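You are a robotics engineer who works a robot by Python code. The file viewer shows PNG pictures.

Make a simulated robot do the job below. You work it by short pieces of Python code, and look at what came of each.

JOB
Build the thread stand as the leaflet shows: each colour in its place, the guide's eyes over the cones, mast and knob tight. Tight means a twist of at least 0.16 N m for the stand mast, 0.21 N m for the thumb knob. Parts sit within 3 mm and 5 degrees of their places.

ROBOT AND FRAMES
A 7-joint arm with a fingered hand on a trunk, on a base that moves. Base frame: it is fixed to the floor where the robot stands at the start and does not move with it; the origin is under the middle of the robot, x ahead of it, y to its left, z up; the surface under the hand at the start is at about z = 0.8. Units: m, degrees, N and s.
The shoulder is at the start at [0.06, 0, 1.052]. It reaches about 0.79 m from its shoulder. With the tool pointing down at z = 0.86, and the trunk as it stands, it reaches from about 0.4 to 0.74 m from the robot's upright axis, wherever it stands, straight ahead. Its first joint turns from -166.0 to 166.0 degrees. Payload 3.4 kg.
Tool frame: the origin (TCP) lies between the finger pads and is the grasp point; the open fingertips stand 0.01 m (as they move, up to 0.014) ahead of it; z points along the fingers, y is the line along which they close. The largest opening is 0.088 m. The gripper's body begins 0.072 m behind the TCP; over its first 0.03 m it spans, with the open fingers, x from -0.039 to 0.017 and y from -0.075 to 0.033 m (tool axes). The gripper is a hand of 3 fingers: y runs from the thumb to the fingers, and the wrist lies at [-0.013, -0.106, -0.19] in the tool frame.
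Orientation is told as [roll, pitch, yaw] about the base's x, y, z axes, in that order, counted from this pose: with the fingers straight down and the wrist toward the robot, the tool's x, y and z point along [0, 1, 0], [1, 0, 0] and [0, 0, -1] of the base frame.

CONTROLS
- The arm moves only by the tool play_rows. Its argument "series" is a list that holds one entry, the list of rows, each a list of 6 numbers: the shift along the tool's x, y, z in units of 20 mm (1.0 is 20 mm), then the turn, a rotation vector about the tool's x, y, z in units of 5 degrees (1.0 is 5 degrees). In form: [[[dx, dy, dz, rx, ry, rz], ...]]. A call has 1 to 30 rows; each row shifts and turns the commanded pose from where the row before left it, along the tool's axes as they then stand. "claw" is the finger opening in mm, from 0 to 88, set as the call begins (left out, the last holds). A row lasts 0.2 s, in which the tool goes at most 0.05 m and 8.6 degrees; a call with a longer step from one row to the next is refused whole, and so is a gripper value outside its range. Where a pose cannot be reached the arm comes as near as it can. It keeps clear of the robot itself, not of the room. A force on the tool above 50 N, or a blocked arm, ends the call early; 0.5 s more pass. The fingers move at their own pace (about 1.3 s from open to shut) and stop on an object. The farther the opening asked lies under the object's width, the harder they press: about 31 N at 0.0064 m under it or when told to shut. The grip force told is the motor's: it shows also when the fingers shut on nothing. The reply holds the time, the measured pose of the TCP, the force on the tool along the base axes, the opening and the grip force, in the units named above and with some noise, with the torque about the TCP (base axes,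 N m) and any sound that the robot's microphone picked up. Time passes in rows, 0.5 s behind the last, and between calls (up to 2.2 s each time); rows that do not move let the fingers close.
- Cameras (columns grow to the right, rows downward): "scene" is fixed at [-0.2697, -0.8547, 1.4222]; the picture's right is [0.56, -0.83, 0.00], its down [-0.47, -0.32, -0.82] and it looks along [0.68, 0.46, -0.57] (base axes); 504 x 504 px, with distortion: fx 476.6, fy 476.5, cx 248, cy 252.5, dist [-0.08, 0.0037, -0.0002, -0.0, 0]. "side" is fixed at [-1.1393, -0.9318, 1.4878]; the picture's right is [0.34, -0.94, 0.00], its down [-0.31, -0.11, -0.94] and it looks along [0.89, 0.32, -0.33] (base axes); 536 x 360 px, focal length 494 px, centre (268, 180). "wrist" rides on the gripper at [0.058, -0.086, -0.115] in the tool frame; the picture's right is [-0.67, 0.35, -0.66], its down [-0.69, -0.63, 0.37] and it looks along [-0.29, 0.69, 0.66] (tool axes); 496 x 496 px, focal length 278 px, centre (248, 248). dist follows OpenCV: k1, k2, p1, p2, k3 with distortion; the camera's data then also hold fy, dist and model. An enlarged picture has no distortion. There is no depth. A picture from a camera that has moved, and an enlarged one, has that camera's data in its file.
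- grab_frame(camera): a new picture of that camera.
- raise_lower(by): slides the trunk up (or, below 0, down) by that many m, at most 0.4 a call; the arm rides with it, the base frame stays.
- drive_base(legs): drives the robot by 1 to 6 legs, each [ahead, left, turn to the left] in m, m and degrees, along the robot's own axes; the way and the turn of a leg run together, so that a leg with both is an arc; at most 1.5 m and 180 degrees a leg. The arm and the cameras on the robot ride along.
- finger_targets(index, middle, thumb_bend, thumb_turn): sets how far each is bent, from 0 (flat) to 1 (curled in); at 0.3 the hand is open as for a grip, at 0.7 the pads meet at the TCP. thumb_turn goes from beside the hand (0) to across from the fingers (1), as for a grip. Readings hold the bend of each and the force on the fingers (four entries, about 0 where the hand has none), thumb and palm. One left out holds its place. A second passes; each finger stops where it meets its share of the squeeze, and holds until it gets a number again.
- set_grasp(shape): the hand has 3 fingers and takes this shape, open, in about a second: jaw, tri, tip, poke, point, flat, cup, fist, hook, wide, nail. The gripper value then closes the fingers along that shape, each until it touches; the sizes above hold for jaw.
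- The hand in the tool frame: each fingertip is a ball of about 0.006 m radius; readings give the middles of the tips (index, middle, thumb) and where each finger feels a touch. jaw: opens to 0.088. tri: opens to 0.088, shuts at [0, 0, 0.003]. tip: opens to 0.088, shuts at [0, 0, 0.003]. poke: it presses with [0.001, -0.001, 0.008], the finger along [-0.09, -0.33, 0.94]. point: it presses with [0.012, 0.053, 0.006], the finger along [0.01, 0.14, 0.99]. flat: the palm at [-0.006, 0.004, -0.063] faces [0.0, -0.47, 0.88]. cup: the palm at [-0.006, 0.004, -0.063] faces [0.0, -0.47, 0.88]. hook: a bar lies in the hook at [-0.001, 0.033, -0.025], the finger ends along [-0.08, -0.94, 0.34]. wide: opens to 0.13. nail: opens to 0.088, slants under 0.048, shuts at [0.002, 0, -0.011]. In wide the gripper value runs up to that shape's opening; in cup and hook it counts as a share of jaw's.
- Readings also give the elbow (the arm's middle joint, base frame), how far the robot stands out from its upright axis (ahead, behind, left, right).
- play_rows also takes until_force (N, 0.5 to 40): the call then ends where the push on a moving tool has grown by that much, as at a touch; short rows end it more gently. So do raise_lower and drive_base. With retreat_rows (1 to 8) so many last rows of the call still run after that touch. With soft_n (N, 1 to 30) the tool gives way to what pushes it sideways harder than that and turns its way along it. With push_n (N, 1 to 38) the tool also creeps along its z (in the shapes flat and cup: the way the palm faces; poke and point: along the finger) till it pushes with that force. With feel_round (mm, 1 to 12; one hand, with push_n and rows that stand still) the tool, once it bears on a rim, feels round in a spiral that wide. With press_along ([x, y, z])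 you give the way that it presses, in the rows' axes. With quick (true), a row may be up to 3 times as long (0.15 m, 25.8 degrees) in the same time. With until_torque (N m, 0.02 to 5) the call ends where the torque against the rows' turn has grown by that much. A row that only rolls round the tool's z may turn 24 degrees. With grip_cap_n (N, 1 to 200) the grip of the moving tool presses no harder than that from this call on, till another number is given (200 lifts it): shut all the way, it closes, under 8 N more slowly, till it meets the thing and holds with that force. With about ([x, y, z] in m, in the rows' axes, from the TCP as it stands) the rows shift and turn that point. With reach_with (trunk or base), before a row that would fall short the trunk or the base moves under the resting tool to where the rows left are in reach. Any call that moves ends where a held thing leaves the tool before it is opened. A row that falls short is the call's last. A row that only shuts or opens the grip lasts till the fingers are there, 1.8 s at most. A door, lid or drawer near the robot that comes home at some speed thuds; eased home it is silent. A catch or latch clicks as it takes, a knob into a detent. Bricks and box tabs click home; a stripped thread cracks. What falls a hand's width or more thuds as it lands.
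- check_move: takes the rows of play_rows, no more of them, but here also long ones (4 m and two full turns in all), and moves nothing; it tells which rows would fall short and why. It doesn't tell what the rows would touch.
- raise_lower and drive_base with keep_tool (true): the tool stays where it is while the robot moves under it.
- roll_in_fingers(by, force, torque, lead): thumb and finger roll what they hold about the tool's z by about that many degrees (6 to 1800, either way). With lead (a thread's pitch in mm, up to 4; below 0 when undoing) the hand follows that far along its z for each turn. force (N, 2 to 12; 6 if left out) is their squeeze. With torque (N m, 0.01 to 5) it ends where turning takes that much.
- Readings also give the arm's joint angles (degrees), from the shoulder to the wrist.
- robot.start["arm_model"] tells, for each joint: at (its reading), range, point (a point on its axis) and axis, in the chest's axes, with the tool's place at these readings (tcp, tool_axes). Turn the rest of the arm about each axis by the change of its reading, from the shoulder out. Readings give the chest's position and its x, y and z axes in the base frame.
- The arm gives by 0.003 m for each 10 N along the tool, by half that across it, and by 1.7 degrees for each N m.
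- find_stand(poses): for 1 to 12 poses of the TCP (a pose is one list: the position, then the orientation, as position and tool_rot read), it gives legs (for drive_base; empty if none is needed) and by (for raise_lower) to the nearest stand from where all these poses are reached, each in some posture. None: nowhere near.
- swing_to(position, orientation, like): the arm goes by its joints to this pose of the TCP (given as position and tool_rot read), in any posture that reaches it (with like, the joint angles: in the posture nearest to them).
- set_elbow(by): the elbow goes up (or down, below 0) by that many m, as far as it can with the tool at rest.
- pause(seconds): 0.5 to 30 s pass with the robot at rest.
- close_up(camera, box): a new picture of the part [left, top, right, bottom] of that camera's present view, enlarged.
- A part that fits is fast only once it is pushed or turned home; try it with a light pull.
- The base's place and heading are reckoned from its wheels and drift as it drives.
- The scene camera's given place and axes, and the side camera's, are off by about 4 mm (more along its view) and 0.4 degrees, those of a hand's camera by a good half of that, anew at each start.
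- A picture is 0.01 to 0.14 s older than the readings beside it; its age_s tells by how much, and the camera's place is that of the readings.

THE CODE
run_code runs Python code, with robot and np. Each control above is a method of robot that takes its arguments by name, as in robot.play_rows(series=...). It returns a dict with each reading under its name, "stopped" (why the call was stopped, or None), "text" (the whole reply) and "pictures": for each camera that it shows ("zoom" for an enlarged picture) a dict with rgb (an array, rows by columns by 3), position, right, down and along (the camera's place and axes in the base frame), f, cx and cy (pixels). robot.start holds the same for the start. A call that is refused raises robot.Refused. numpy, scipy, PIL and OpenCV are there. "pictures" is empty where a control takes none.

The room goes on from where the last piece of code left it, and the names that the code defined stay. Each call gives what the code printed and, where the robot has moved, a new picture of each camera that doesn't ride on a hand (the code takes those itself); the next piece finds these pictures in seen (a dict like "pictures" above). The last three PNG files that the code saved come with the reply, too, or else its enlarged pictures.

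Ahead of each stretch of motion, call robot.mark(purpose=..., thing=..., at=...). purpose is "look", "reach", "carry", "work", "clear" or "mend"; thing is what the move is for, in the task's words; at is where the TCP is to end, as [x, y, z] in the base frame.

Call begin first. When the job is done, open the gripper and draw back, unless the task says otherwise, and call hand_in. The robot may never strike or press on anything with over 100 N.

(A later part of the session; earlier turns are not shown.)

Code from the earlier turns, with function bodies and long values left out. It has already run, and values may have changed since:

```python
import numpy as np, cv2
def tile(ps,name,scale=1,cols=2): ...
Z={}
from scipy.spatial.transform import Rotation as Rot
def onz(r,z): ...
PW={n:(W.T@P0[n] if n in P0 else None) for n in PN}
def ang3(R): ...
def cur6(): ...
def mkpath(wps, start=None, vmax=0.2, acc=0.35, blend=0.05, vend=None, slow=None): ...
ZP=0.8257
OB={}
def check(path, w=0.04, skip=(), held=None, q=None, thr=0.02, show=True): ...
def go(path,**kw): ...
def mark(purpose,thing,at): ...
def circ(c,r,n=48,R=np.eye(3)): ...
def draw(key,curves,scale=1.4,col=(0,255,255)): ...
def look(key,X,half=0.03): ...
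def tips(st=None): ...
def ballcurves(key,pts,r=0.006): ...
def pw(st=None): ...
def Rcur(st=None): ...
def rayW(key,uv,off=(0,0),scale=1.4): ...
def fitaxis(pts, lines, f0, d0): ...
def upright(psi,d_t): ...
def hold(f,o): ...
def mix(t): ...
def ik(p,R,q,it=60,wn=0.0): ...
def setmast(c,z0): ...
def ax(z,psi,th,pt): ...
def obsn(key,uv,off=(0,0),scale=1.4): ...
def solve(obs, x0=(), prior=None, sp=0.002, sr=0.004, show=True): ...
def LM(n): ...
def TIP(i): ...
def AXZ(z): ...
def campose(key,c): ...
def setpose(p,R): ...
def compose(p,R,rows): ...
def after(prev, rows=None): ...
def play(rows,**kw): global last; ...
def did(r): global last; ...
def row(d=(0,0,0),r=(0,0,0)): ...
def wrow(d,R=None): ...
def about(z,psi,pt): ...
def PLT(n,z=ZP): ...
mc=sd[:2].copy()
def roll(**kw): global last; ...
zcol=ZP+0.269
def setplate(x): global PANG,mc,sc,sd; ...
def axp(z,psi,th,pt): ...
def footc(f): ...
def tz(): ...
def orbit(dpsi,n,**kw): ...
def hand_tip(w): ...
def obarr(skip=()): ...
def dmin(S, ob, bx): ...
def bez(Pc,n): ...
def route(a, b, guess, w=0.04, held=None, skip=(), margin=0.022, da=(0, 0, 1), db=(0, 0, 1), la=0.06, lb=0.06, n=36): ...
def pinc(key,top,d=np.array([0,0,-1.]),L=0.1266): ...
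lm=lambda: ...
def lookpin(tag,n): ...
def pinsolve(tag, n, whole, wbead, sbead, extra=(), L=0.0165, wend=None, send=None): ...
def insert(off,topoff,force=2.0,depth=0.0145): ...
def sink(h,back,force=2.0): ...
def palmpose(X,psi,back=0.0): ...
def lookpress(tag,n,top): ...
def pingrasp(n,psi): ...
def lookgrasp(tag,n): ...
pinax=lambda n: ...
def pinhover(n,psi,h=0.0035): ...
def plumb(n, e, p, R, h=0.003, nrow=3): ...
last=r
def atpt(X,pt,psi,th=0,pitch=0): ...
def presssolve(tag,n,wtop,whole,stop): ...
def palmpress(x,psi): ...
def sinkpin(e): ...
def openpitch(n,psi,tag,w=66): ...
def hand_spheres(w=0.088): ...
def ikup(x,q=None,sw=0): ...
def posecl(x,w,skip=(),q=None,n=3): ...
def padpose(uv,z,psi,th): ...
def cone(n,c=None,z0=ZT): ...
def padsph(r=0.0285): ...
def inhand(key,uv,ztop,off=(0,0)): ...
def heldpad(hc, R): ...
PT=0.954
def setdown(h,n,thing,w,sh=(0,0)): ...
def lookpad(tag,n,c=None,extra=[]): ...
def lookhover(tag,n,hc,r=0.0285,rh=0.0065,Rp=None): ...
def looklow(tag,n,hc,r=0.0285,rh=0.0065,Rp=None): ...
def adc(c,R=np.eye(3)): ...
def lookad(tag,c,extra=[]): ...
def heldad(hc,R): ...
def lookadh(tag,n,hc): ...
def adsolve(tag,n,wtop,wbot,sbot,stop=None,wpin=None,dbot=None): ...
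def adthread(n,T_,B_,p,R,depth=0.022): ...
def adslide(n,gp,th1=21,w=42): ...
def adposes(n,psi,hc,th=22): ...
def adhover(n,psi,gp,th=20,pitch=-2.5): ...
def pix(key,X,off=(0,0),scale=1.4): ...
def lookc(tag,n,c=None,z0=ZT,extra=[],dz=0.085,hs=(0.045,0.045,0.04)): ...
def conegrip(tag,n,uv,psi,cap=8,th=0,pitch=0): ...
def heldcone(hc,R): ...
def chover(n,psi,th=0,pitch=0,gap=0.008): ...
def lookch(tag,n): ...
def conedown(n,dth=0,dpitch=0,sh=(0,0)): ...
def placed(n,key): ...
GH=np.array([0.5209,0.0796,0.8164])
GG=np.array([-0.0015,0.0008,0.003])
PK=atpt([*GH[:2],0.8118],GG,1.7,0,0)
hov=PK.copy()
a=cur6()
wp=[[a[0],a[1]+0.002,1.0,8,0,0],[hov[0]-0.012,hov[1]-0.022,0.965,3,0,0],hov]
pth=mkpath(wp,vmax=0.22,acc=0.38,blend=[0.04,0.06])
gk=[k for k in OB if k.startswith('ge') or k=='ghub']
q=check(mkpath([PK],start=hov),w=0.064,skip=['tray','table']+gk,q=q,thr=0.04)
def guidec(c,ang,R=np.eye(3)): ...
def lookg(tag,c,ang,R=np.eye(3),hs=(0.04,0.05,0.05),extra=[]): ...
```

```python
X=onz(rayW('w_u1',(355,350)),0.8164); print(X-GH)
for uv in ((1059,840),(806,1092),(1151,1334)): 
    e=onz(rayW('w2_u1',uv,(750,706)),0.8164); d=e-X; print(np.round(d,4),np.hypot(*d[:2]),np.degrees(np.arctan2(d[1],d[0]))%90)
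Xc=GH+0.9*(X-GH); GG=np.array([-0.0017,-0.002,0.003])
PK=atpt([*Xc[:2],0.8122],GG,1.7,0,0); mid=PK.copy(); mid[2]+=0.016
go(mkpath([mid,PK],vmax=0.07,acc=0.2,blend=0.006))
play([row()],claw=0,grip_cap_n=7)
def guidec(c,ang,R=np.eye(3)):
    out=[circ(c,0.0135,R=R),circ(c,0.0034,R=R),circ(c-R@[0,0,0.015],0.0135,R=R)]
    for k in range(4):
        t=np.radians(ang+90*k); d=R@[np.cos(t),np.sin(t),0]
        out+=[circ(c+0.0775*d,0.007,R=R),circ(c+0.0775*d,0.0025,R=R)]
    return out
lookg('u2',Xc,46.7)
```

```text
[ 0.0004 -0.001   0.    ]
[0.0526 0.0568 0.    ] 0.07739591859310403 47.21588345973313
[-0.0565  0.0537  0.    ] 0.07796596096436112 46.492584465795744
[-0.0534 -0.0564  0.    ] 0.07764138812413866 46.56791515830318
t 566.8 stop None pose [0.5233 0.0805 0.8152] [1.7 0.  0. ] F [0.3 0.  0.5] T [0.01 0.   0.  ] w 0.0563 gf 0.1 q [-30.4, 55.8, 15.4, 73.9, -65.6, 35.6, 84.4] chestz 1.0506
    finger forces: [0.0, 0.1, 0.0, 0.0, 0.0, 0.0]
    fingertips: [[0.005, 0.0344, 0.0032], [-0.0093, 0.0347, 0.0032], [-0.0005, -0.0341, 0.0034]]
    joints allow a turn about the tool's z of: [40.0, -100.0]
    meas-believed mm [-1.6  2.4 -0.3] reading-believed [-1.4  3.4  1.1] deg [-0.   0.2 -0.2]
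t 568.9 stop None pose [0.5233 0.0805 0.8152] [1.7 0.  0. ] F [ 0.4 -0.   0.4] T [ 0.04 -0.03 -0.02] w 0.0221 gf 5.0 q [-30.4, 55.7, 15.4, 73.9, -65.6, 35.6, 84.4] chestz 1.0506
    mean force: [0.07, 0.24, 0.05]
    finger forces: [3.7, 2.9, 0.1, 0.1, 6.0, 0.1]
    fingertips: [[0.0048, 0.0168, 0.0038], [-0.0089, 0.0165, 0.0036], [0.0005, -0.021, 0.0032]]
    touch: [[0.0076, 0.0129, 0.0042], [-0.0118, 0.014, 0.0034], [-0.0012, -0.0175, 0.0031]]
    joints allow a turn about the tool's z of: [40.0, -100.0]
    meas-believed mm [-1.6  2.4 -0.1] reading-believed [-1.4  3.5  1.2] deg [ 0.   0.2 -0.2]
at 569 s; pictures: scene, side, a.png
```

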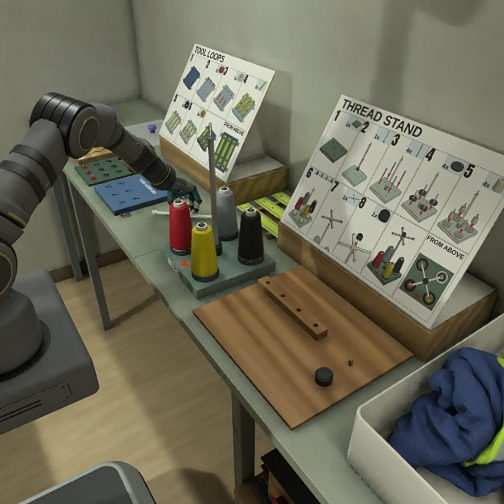

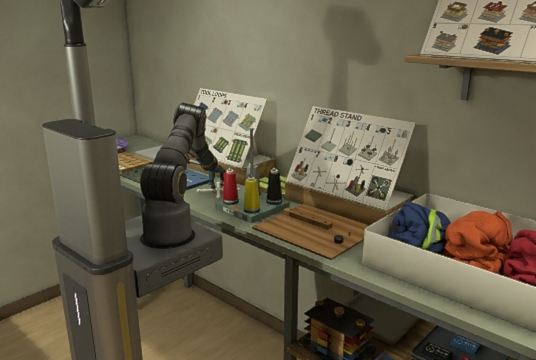

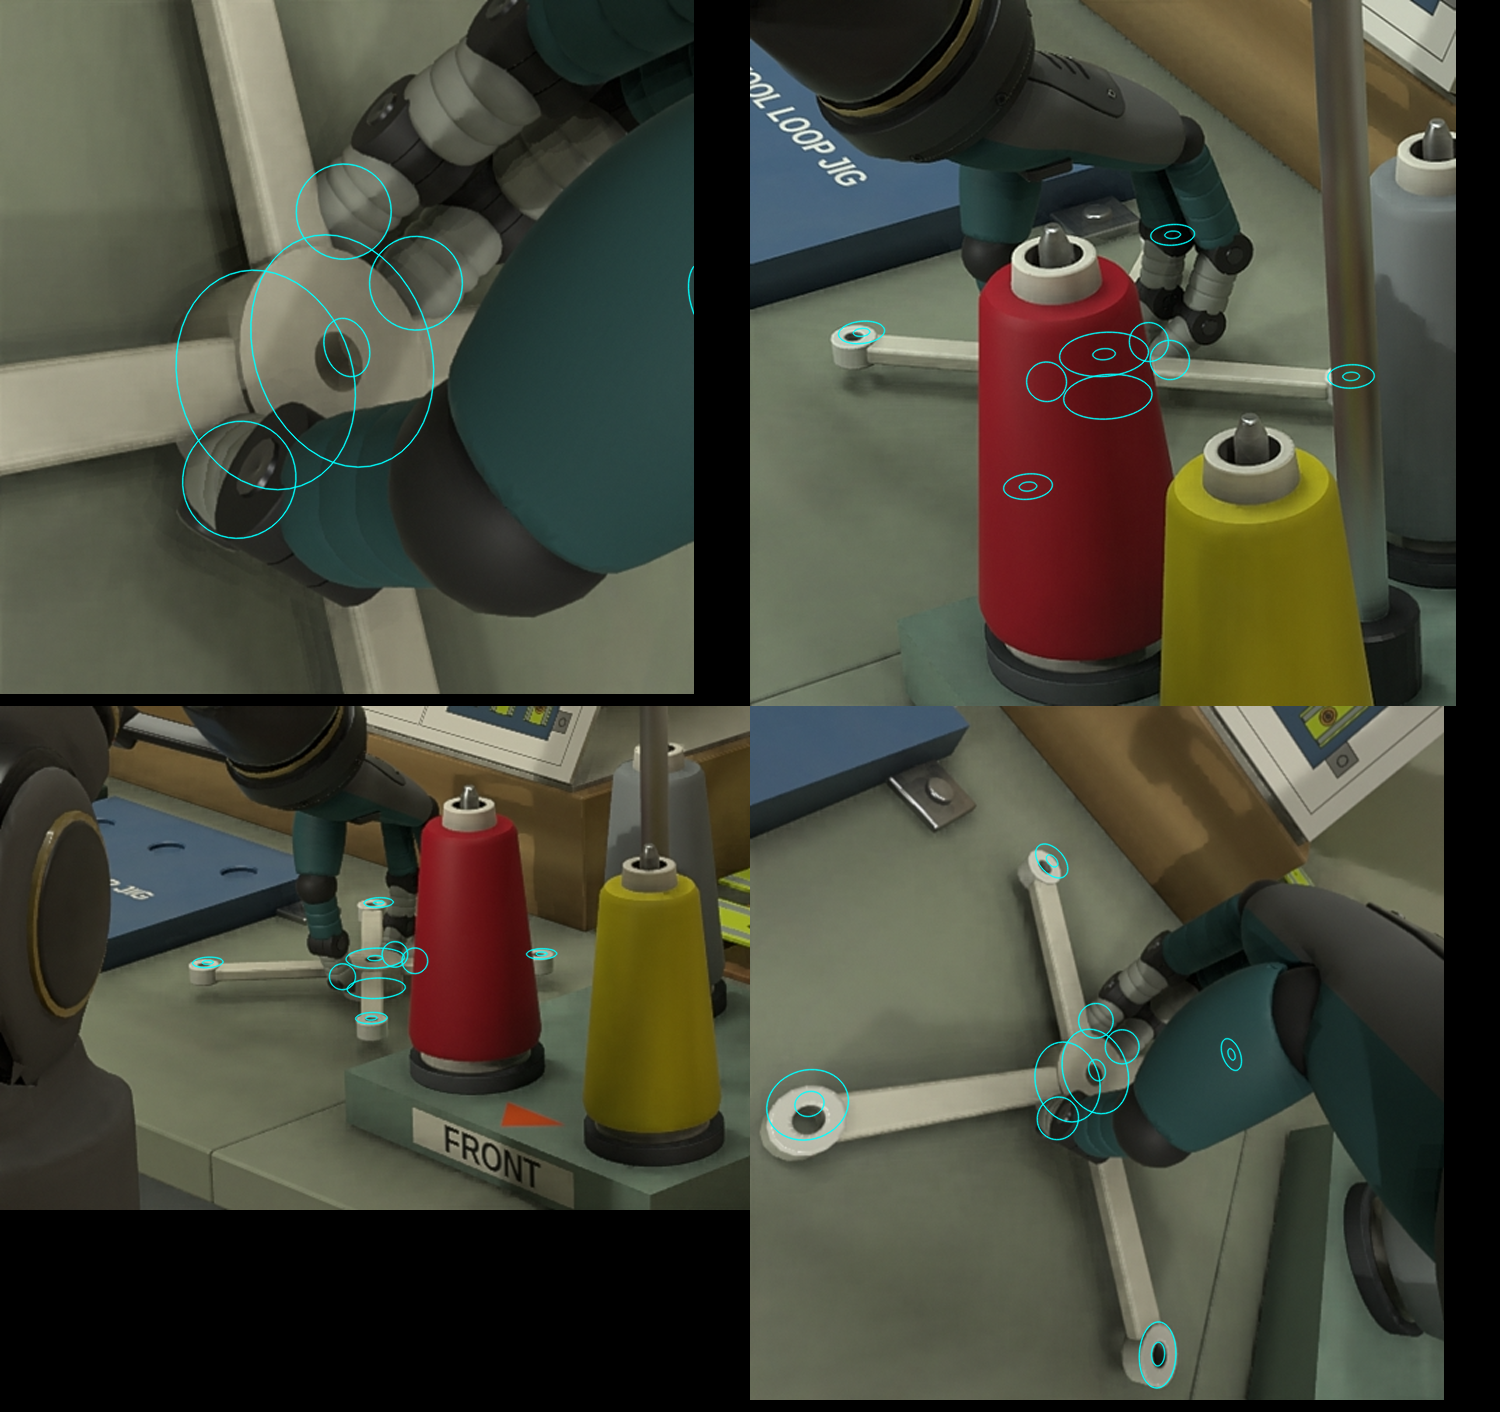

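```python
X=onz(rayW('w_u2',(338,361)),0.8164); hc=Rcur().T@(X-pw()); print(hc)
an=[]
for uv in ((1045,866),(809,1119),(1158,1354)): 
    e=onz(rayW('w2_u2',uv,(750,706)),0.8164); d=e-X; an.append(np.degrees(np.arctan2(d[1],d[0]))%90); print(np.round(d,4),np.hypot(*d[:2]),an[-1])
gang=np.mean(an)-cur6()[3]; print('arms rel. to yaw',gang)
def studc(zt=1.120,c=None):
    c=mc if c is None else c
    return [circ(np.r_[c,zcol],0.01),circ(np.r_[c,zcol-0.004],0.01),circ(np.r_[c,zt],0.002),circ(np.r_[c,zt-0.002],0.003)]
for k in 'sd': look(k+'_st',np.r_[mc,1.108],0.018)
tile([draw(k+'_st',studc()) for k in 'sd'],'a.png')
```

```text
[-0.0014 -0.0043 -0.0012]
[0.0505 0.0566 0.    ] 0.07582353551579385 48.237096999394126
[-0.0563  0.0509  0.    ] 0.07592342852753198 47.876561847859364
[-0.0509 -0.0565  0.    ] 0.07607404391540393 48.010813009845464
arms rel. to yaw 46.34149061903299
at 569 s; pictures: a.png
```

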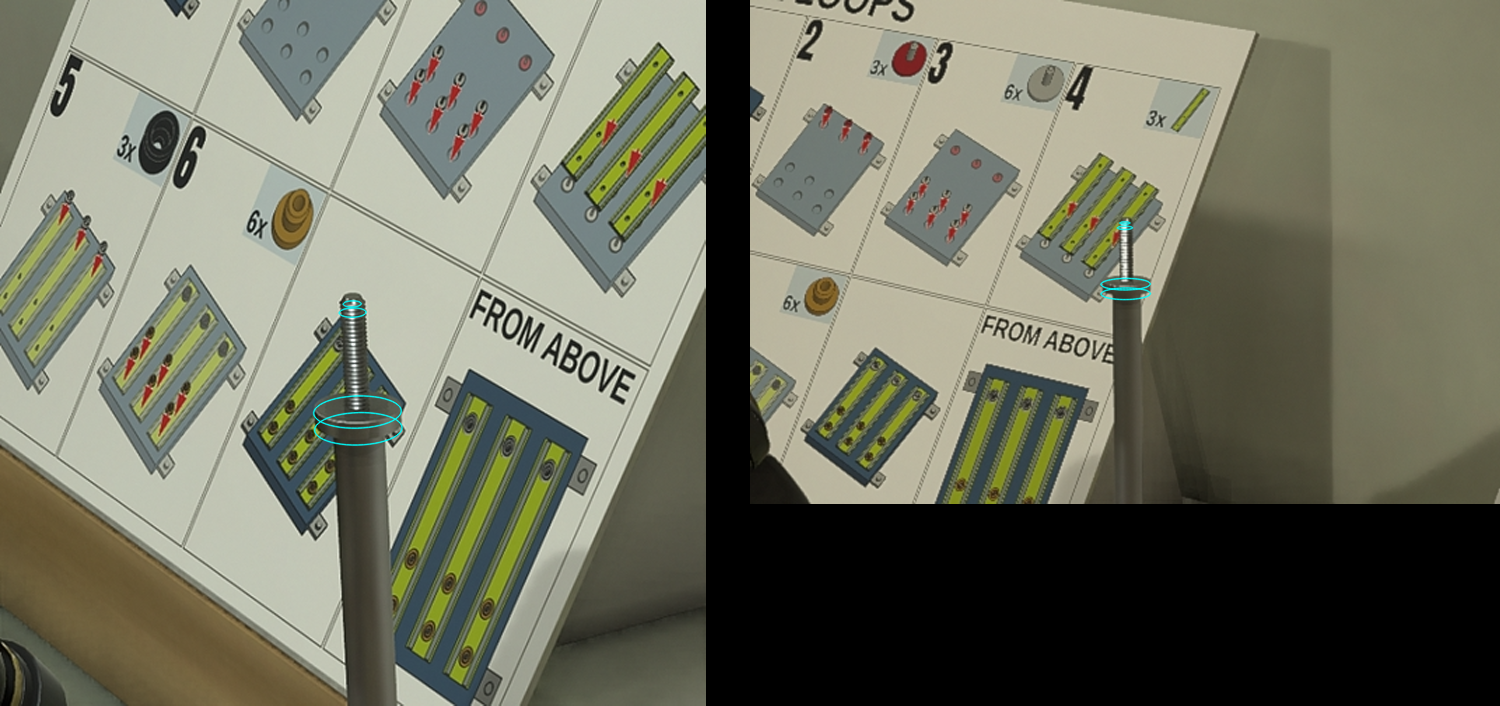

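```python
ZS=1.1212
for k in gk: OB.pop(k,None)
def heldguide(hc,R,ang):
    c=R@hc; out=[[*(c+[0,0,-0.007]),0.0135]]
    for k in range(4):
        t=np.radians(ang+90*k)
        out+=[[*(c+[r*np.cos(t),r*np.sin(t),-0.004]),0.007] for r in(0.025,0.04,0.055,0.066,0.0775)]
    return np.array(out)
a=cur6(); H=atpt([*mc,ZS+0.004+0.015],hc,43.4-gang,0,0); print(H)
wp=[[a[0],a[1],0.87,1.7,0,0],[a[0]-0.008,a[1]-0.02,1.165,0,0,0],[H[0],H[1]+0.012,H[2]+0.026,H[3],0,0],H]
pth=mkpath(wp,vmax=0.22,acc=0.25,blend=[0.03,0.1,0.03],slow=(0.008,0.04)); q=check(pth,w=0.026,held=heldguide(hc,Rcur(),48),skip=('tray','table'),thr=0.04); print(np.round(pth,3))
lo=H.copy(); lo[2]-=0.03; check(mkpath([lo],start=H),w=0.026,q=q)
```

```text
[ 0.4977 -0.1311  1.139  -2.9415  0.      0.    ]
rows 18 ikerr 0.0 qend [  4   6  24  87 -19  54  29] margin 43.0 {'H:mtop': (-1, 17), 'mtop': (14, 17), 'H:mcol': (25, 17), 'H:mast': (29, 17), 'mcol': (36, 17), 'H:jig': (37, 0)}
[[ 0.523  0.08   0.815  1.7    0.     0.   ]
 [ 0.523  0.08   0.82   1.7    0.     0.   ]
 [ 0.523  0.08   0.835  1.7    0.     0.   ]
 [ 0.523  0.08   0.859  1.682  0.     0.   ]
 [ 0.523  0.079  0.894  1.561  0.     0.   ]
 [ 0.521  0.076  0.936  1.317  0.     0.   ]
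 [ 0.52   0.073  0.98   1.067  0.     0.   ]
 [ 0.519  0.07   1.023  0.816  0.     0.   ]
 [ 0.518  0.067  1.067  0.565  0.     0.   ]
 [ 0.516  0.06   1.105  0.275  0.     0.   ]
 [ 0.514  0.046  1.133 -0.097  0.     0.   ]
 [ 0.512  0.023  1.153 -0.554  0.     0.   ]
 [ 0.509 -0.007  1.163 -1.091  0.     0.   ]
 [ 0.505 -0.045  1.165 -1.722  0.     0.   ]
 [ 0.501 -0.082  1.165 -2.331  0.     0.   ]
 [ 0.499 -0.109  1.162 -2.752  0.     0.   ]
 [ 0.498 -0.124  1.152 -2.922  0.     0.   ]
 [ 0.498 -0.129  1.143 -2.941  0.     0.   ]
 [ 0.498 -0.131  1.139 -2.941  0.     0.   ]]
rows 3 ikerr 0.0 qend [  4   6  24  92 -20  49  31] margin 55.0 {'mtop': (5, 1), 'mcol': (7, 2), 'mast': (12, 2)}
at 569 s; pictures: none, as the robot has not moved
```

```python
mark('carry','guide',[H[0],H[1],zcol+0.014]); go(pth,claw=0,grip_cap_n=8)
def lookgh(tag,hs=(0.03,0.018,0.018)):
    c=pw()+Rcur()@hc; ang=cur6()[3]+gang
    for k,h in zip('wsd',hs): look(k+'_'+tag,c-[0,0,0.01],h)
    look('w2_'+tag,c,0.1)
    tile([draw(k+'_'+tag,guidec(c,ang)+studc(ZS)+ballcurves(k+'_'+tag,tips())) for k in ('w','s','d','w2')],'a.png')
lookgh('u3')
```

```text
t 573.0 stop None pose [ 0.4977 -0.1311  1.139 ] [-2.9  0.   0. ] F [ 0.3 -0.3 -1. ] T [0. 0. 0.] w 0.0237 gf 5.4 q [8.6, 5.9, 29.3, 87.2, -19.9, 53.6, 29.3] chestz 1.0494
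    finger forces: [3.7, 2.9, 0.1, 0.0, 6.2, 0.0]
    fingertips: [[0.0043, 0.0158, 0.0029], [-0.0084, 0.0163, 0.0034], [0.0012, -0.0216, 0.0017]]
    touch: [[0.0066, 0.0131, 0.0026], [-0.0112, 0.0127, 0.0033], [0.0, -0.0172, 0.0024]]
    joints allow a turn about the tool's z of: [80.0, -110.0]
    meas-believed mm [-1.8  1.6 -0.7] reading-believed [-3.3  1.  -1.1] deg [ 0.3  0.2 -0.5]
at 573 s; pictures: scene, side, a.png
```

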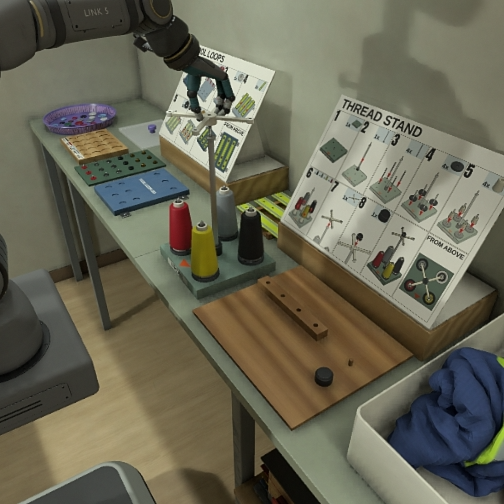

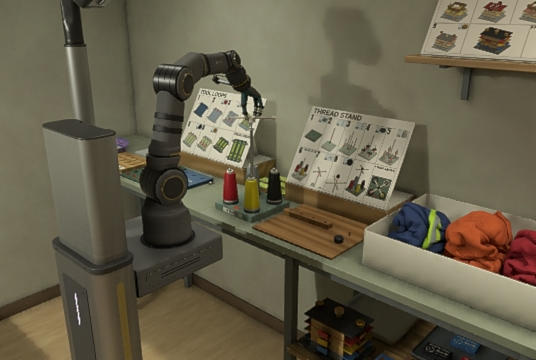

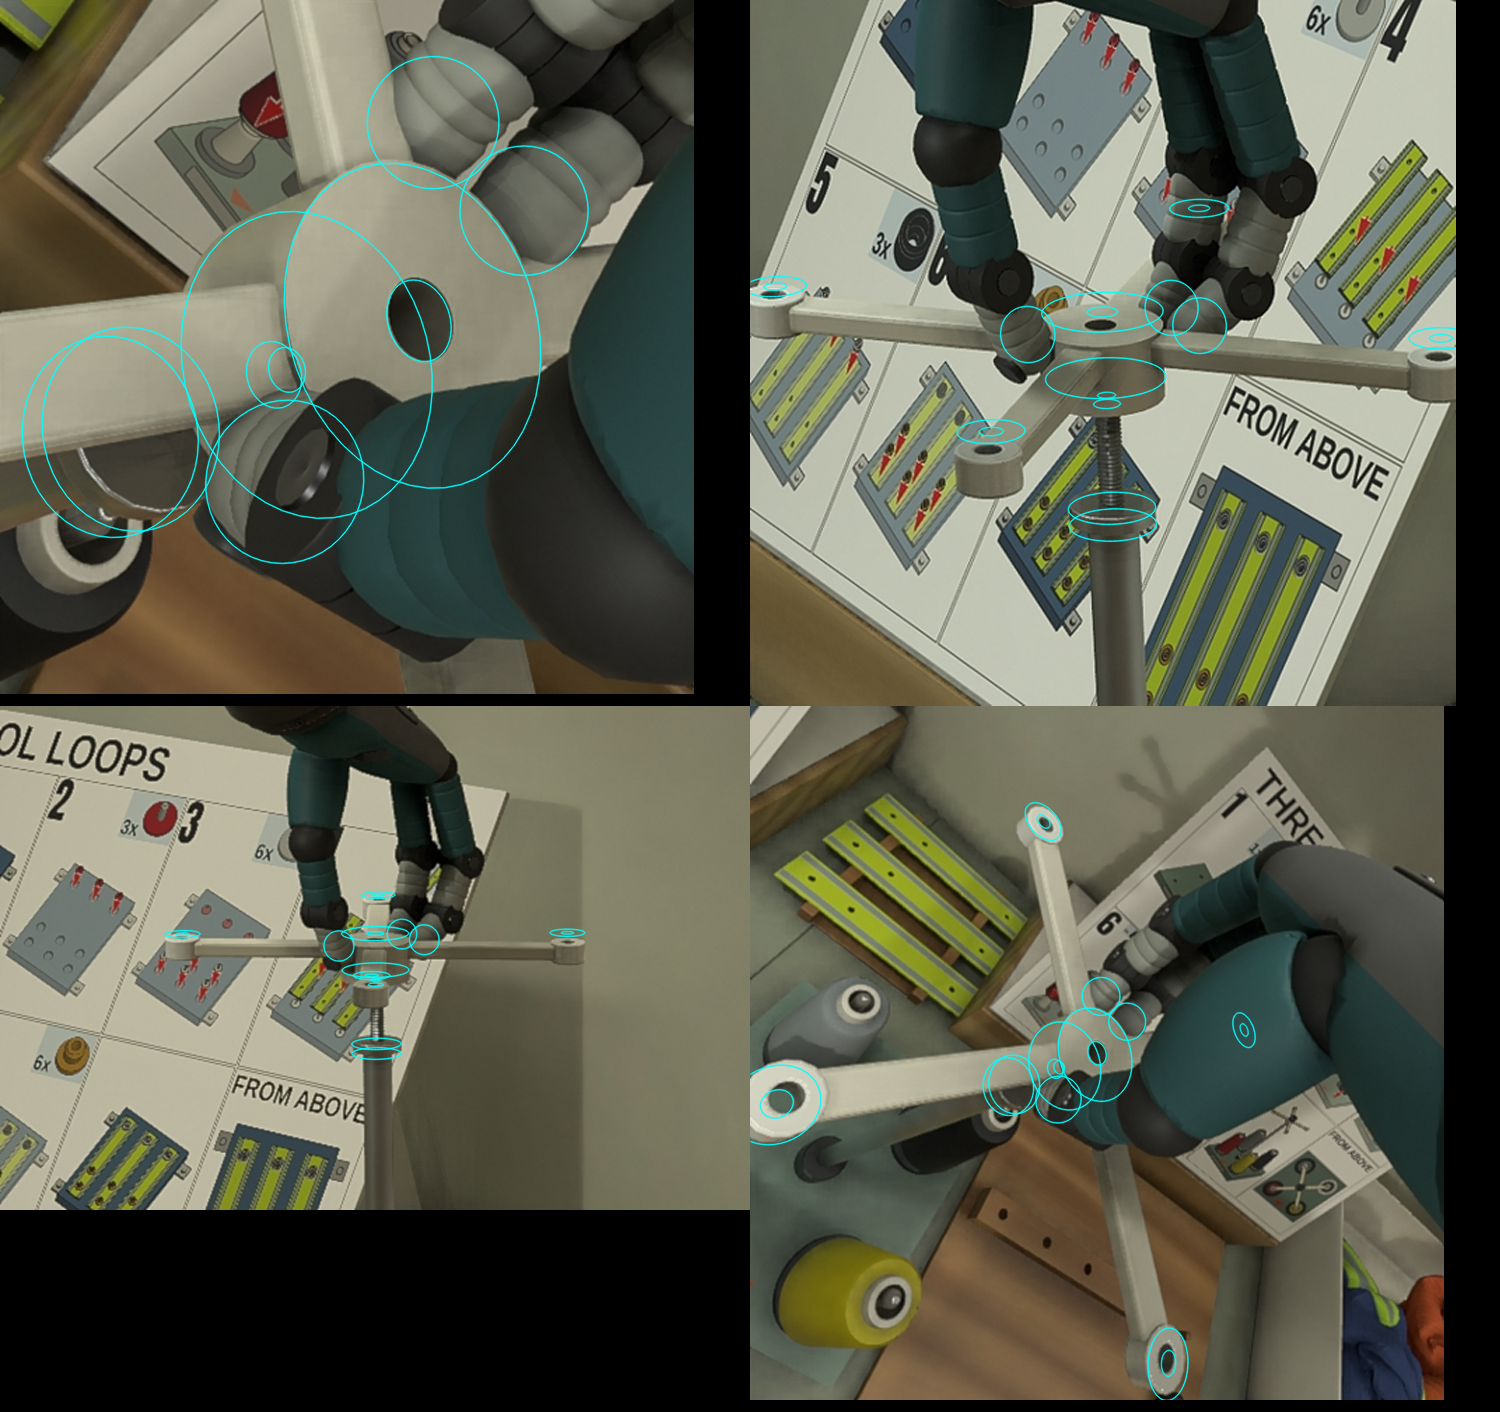

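```python
c=pw()+Rcur()@hc
def zoomat(key,X,half):
    look(key,X,half); return Z[key]
GE=lambda k:np.array([0.0775*np.cos(k*np.pi/2),0.0775*np.sin(k*np.pi/2),0])
def gpt(k):
    def f(x,p,R):
        Rg=Rot.from_euler('z',x[5]).as_matrix(); Rg=Rot.from_rotvec([x[3],x[4],0]).as_matrix()@Rg
        return x[:3]+(Rg@GE(k) if k is not None else 0)
    return f
# k: 0 BL, 1 FL, 2 FR, 3 BR
fix=lambda X:(lambda x,p,R:np.array(X))
ob=[(obsn('s_u3',(1100,325),(750,0)),gpt(None),3e-4),(obsn('s_u3',(989,450),(750,0)),gpt(2),3e-4),(obsn('s_u3',(772,294),(750,0)),gpt(1),4e-4),(obsn('s_u3',(1438,356),(750,0)),gpt(3),3e-4),
    (obsn('d_u3',(181,939),(0,706)),gpt(1),7e-4),(obsn('d_u3',(567,942),(0,706)),gpt(3),7e-4),(obsn('d_u3',(370,988),(0,706)),gpt(2),7e-4),
    (obsn('w_u3',(420,319)),gpt(None),2e-4),(obsn('w2_u3',(1045,823),(750,706)),gpt(0),5e-4),(obsn('w2_u3',(785,1097),(750,706)),gpt(1),4e-4),(obsn('w2_u3',(1168,1360),(750,706)),gpt(2),4e-4),
    (obsn('w2_u3',(891,1301),(750,706)),fix([*PW['FR'][:2],PT]),8e-4),(obsn('w2_u3',(867,998),(750,706)),fix([*PW['BL'][:2],PT]),8e-4)]
x,p,R=solve(ob,np.r_[c,0,0,np.radians(43.4)],sp=0.0025,sr=0.005)
print('hub top',np.round((x[:3]-np.r_[mc,ZS])*1000,1),'tilt',np.round(np.degrees(x[3:5]),2),'ang',np.degrees(x[5]))
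Rg=Rot.from_rotvec([x[3],x[4],0]).as_matrix(); print('hub bottom',np.round((x[:3]-Rg@[0,0,0.015]-np.r_[mc,ZS])*1000,1))
old=dict(last); setpose(p,R)
for k,X,h in(('w_u4',np.r_[mc,zcol+0.008],0.024),('s_u4',np.r_[mc,ZS],0.008),('d_u4',np.r_[mc,ZS],0.008)): look(k,X,h)
tile([draw(k,guidec(x[:3],np.degrees(x[5]),Rg)+studc(ZS)+[np.array([np.r_[mc,0.9],np.r_[mc,zcol]])]+ballcurves(k,tips())) for k in('w_u4','s_u4','d_u4')],'a.png')
```

```text
hand err mm [-1.6  0.7 -1.8] deg [ 0.02 -0.61  0.4 ] res [-0.  -0.   0.1 -0.1  0.1  0.1  0.   0.1  0.1 -0.2 -0.4  0.2  0.2 -1.1  0.   0.   0.3 -0.1 -0.1  0.3 -0.5 -0.   2.   0.4 -1.  -1.2]
hub top [-0.8  0.1 16.2] tilt [1.08 0.09] ang 43.50354803374386
hub bottom [-0.8  0.3  1.2]
at 573 s; pictures: a.png
```

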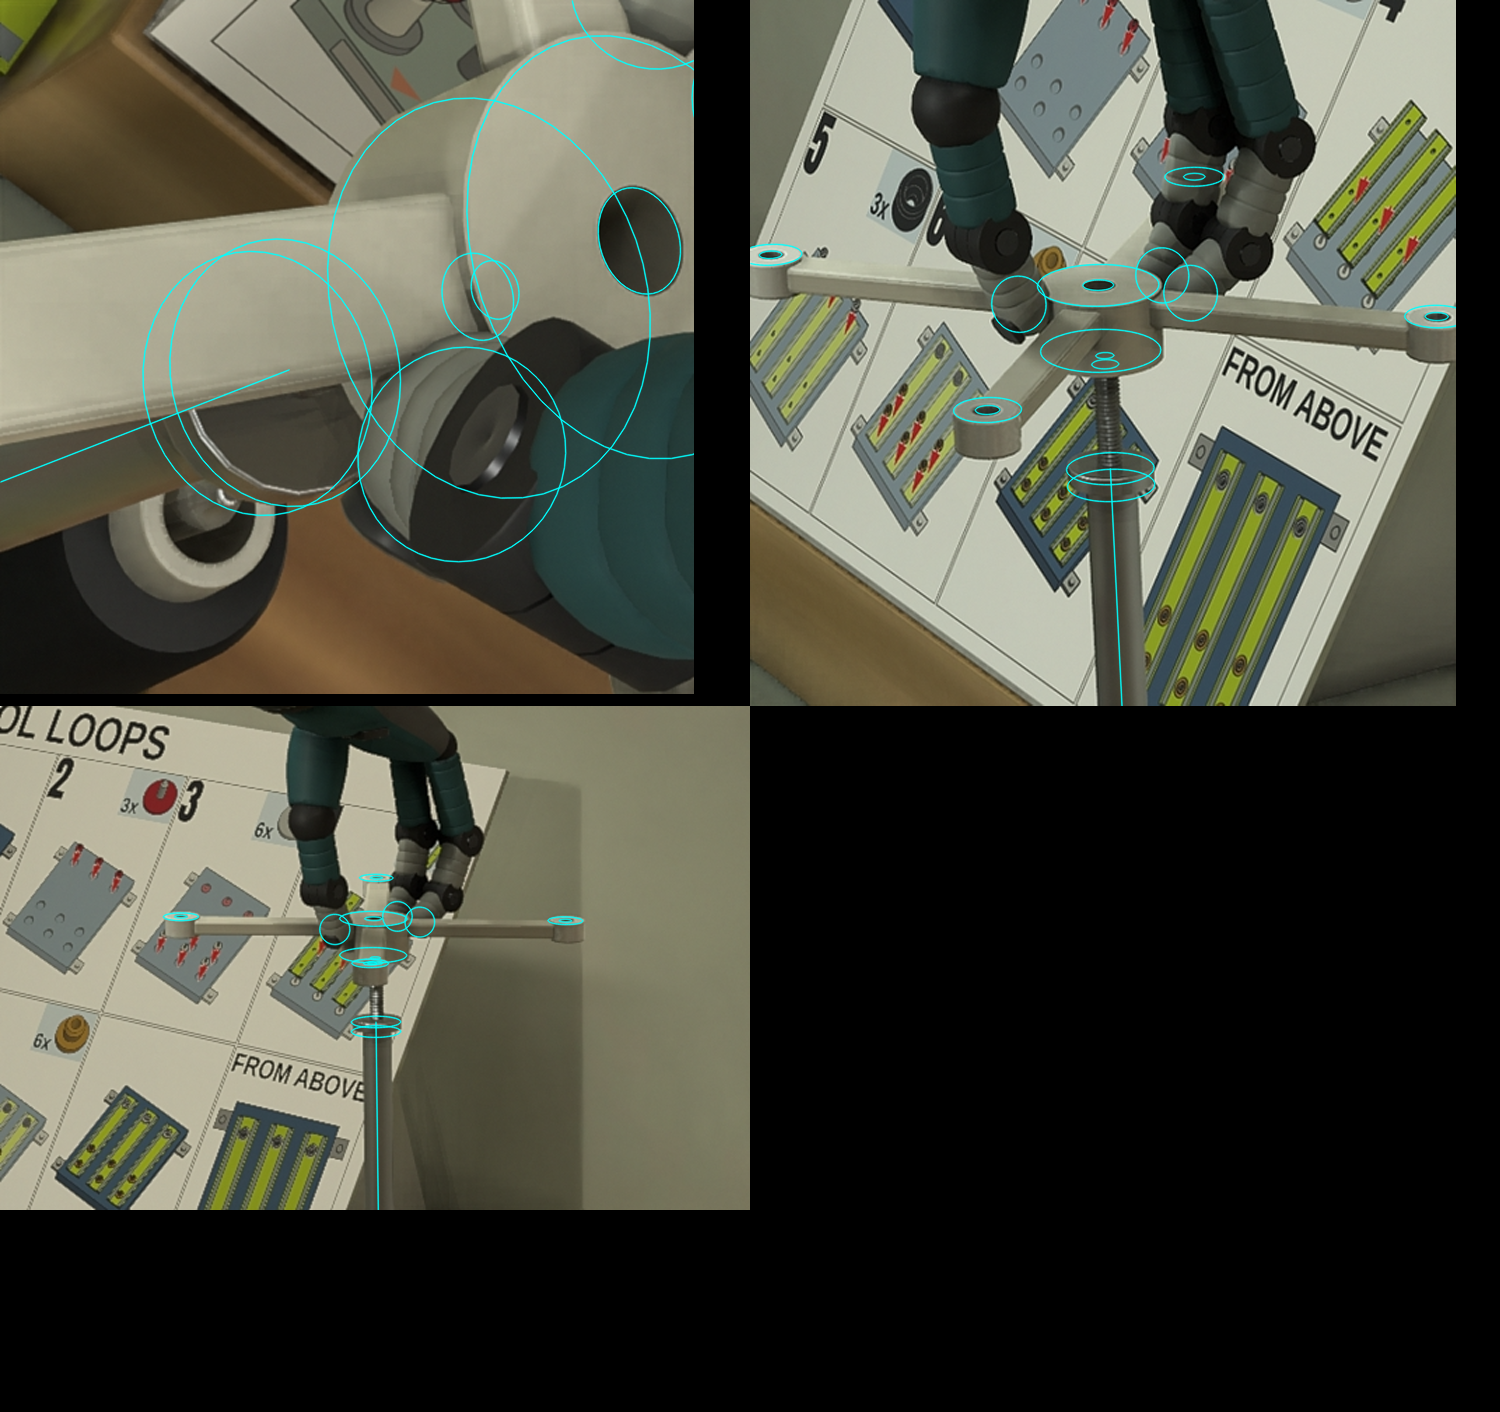

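```python
B_=x[:3]-Rg@[0,0,0.016]; bt=Rcur().T@(B_-pw()); hc=Rcur().T@(x[:3]-pw()); gang=np.degrees(x[5])-cur6()[3]
R1=Rg.T@Rcur(); tgt=np.r_[mc[0]+0.0001,mc[1]-0.0002,ZS+0.0003]
a=cur6(); b=np.r_[tgt-R1@bt,ang3(R1)]; c_=b.copy(); c_[2]-=0.012; print(np.round(a,4),np.round(b,4))
path=np.array([a,b,b]+[b+(c_-b)*s for s in (0.08,0.2,0.4,0.7,1)])
go(path,until_force=3); print(pw()[2]-b[2]); lookgh('u5')
```

```text
[ 0.4961 -0.1304  1.1372 -2.542   0.0444 -0.6079] [ 0.4969 -0.1307  1.1373 -2.5432 -1.0278 -0.7409]
t 575.3 stop None pose [ 0.4969 -0.1307  1.1253] [-2.5 -1.  -0.7] F [-0.4  0.   0.4] T [-0.05 -0.04  0.02] w 0.0237 gf 5.5 q [8.0, 6.4, 29.1, 88.7, -22.0, 52.4, 30.7] chestz 1.0494
    finger forces: [3.5, 3.0, 0.1, 0.0, 6.2, 0.1]
    fingertips: [[0.0043, 0.0158, 0.0029], [-0.0084, 0.0163, 0.0034], [0.0012, -0.0216, 0.0017]]
    touch: [[0.0078, 0.0125, 0.0035], [-0.0107, 0.013, 0.0019], [0.0, -0.0167, 0.0025]]
    joints allow a turn about the tool's z of: [80.0, -110.0]
    meas-believed mm [-1.1  1.   2.4] reading-believed [0.1 0.4 1.6] deg [-0.2  0.2  0.3]
-0.01200000000000001
at 575 s; pictures: scene, side, a.png
```

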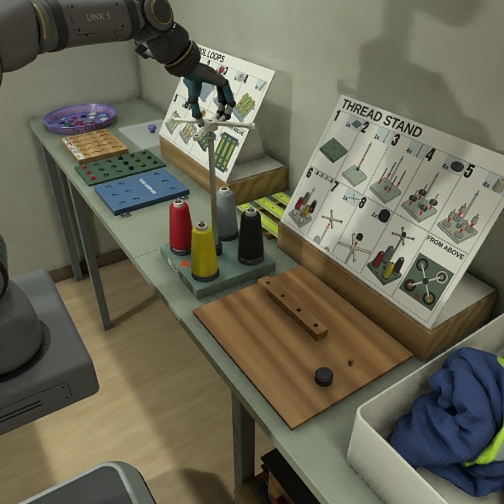

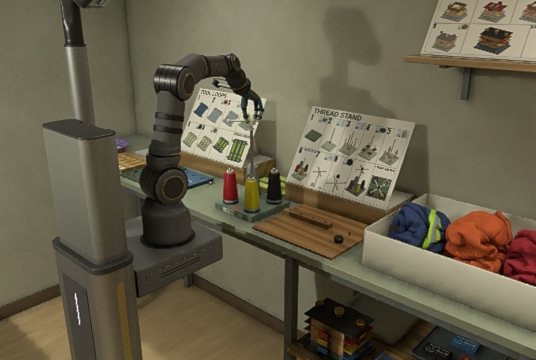

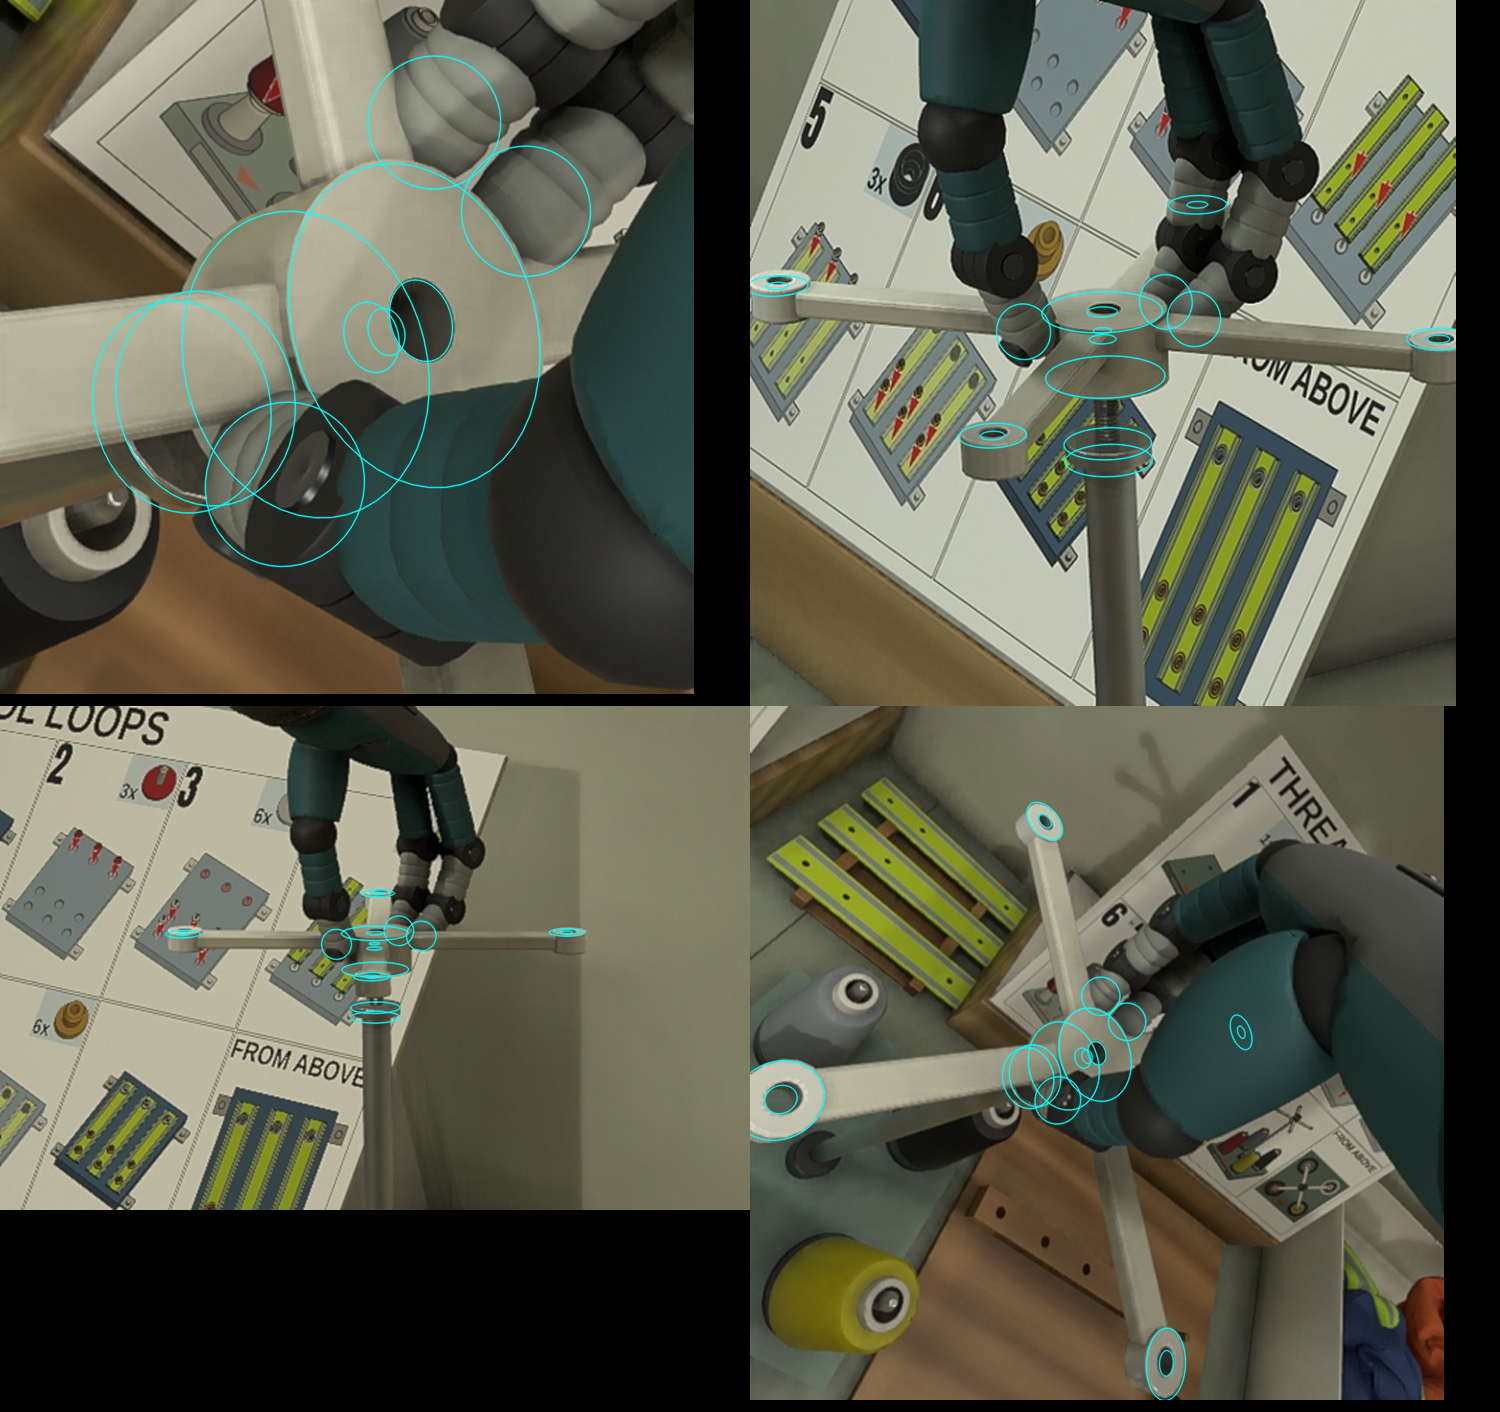

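```python
z0=pw()[2]; play([wrow([0,0,-0.004])]*3+[wrow([0,0,-0.0015])]*4,until_force=3); print('down',(z0-pw()[2])*1000, 'hub top',(pw()+Rcur()@hc)[2]); lookgh('u6')
```

```text
t 577.4 stop stopped in row 7: the force on the tool changed by as much as was asked; the commanded pose now lies on the row's line, as far along as the tool got pose [ 0.4969 -0.1325  1.1099] [-2.7 -1.1 -0.8] F [1.6 2.2 1.7] T [-0.01 -0.   -0.01] w 0.024 gf 7.7 q [8.0, 6.2, 28.8, 91.7, -22.5, 49.8, 31.6] chestz 1.0494
    finger forces: [5.3, 5.3, 0.0, 0.1, 8.0, 0.0]
    fingertips: [[0.0043, 0.0158, 0.0029], [-0.0084, 0.0163, 0.0034], [0.0012, -0.0216, 0.0017]]
    touch: [[0.0062, 0.0129, 0.003], [-0.012, 0.0136, 0.0034], [-0.0003, -0.0173, 0.0024]]
    joints allow a turn about the tool's z of: [80.0, -110.0]
    stopped in row 7: the force on the tool changed by as much as was asked; the commanded pose now lies on the row's line, as far along as the tool got
    meas-believed mm [-1.1  1.   2.4] reading-believed [-1.9  1.6  2.5] deg [-0.2  0.2  0.3]
down 15.374779266064564 hub top 1.1101281577129307
at 577 s; pictures: scene, side, a.png
```

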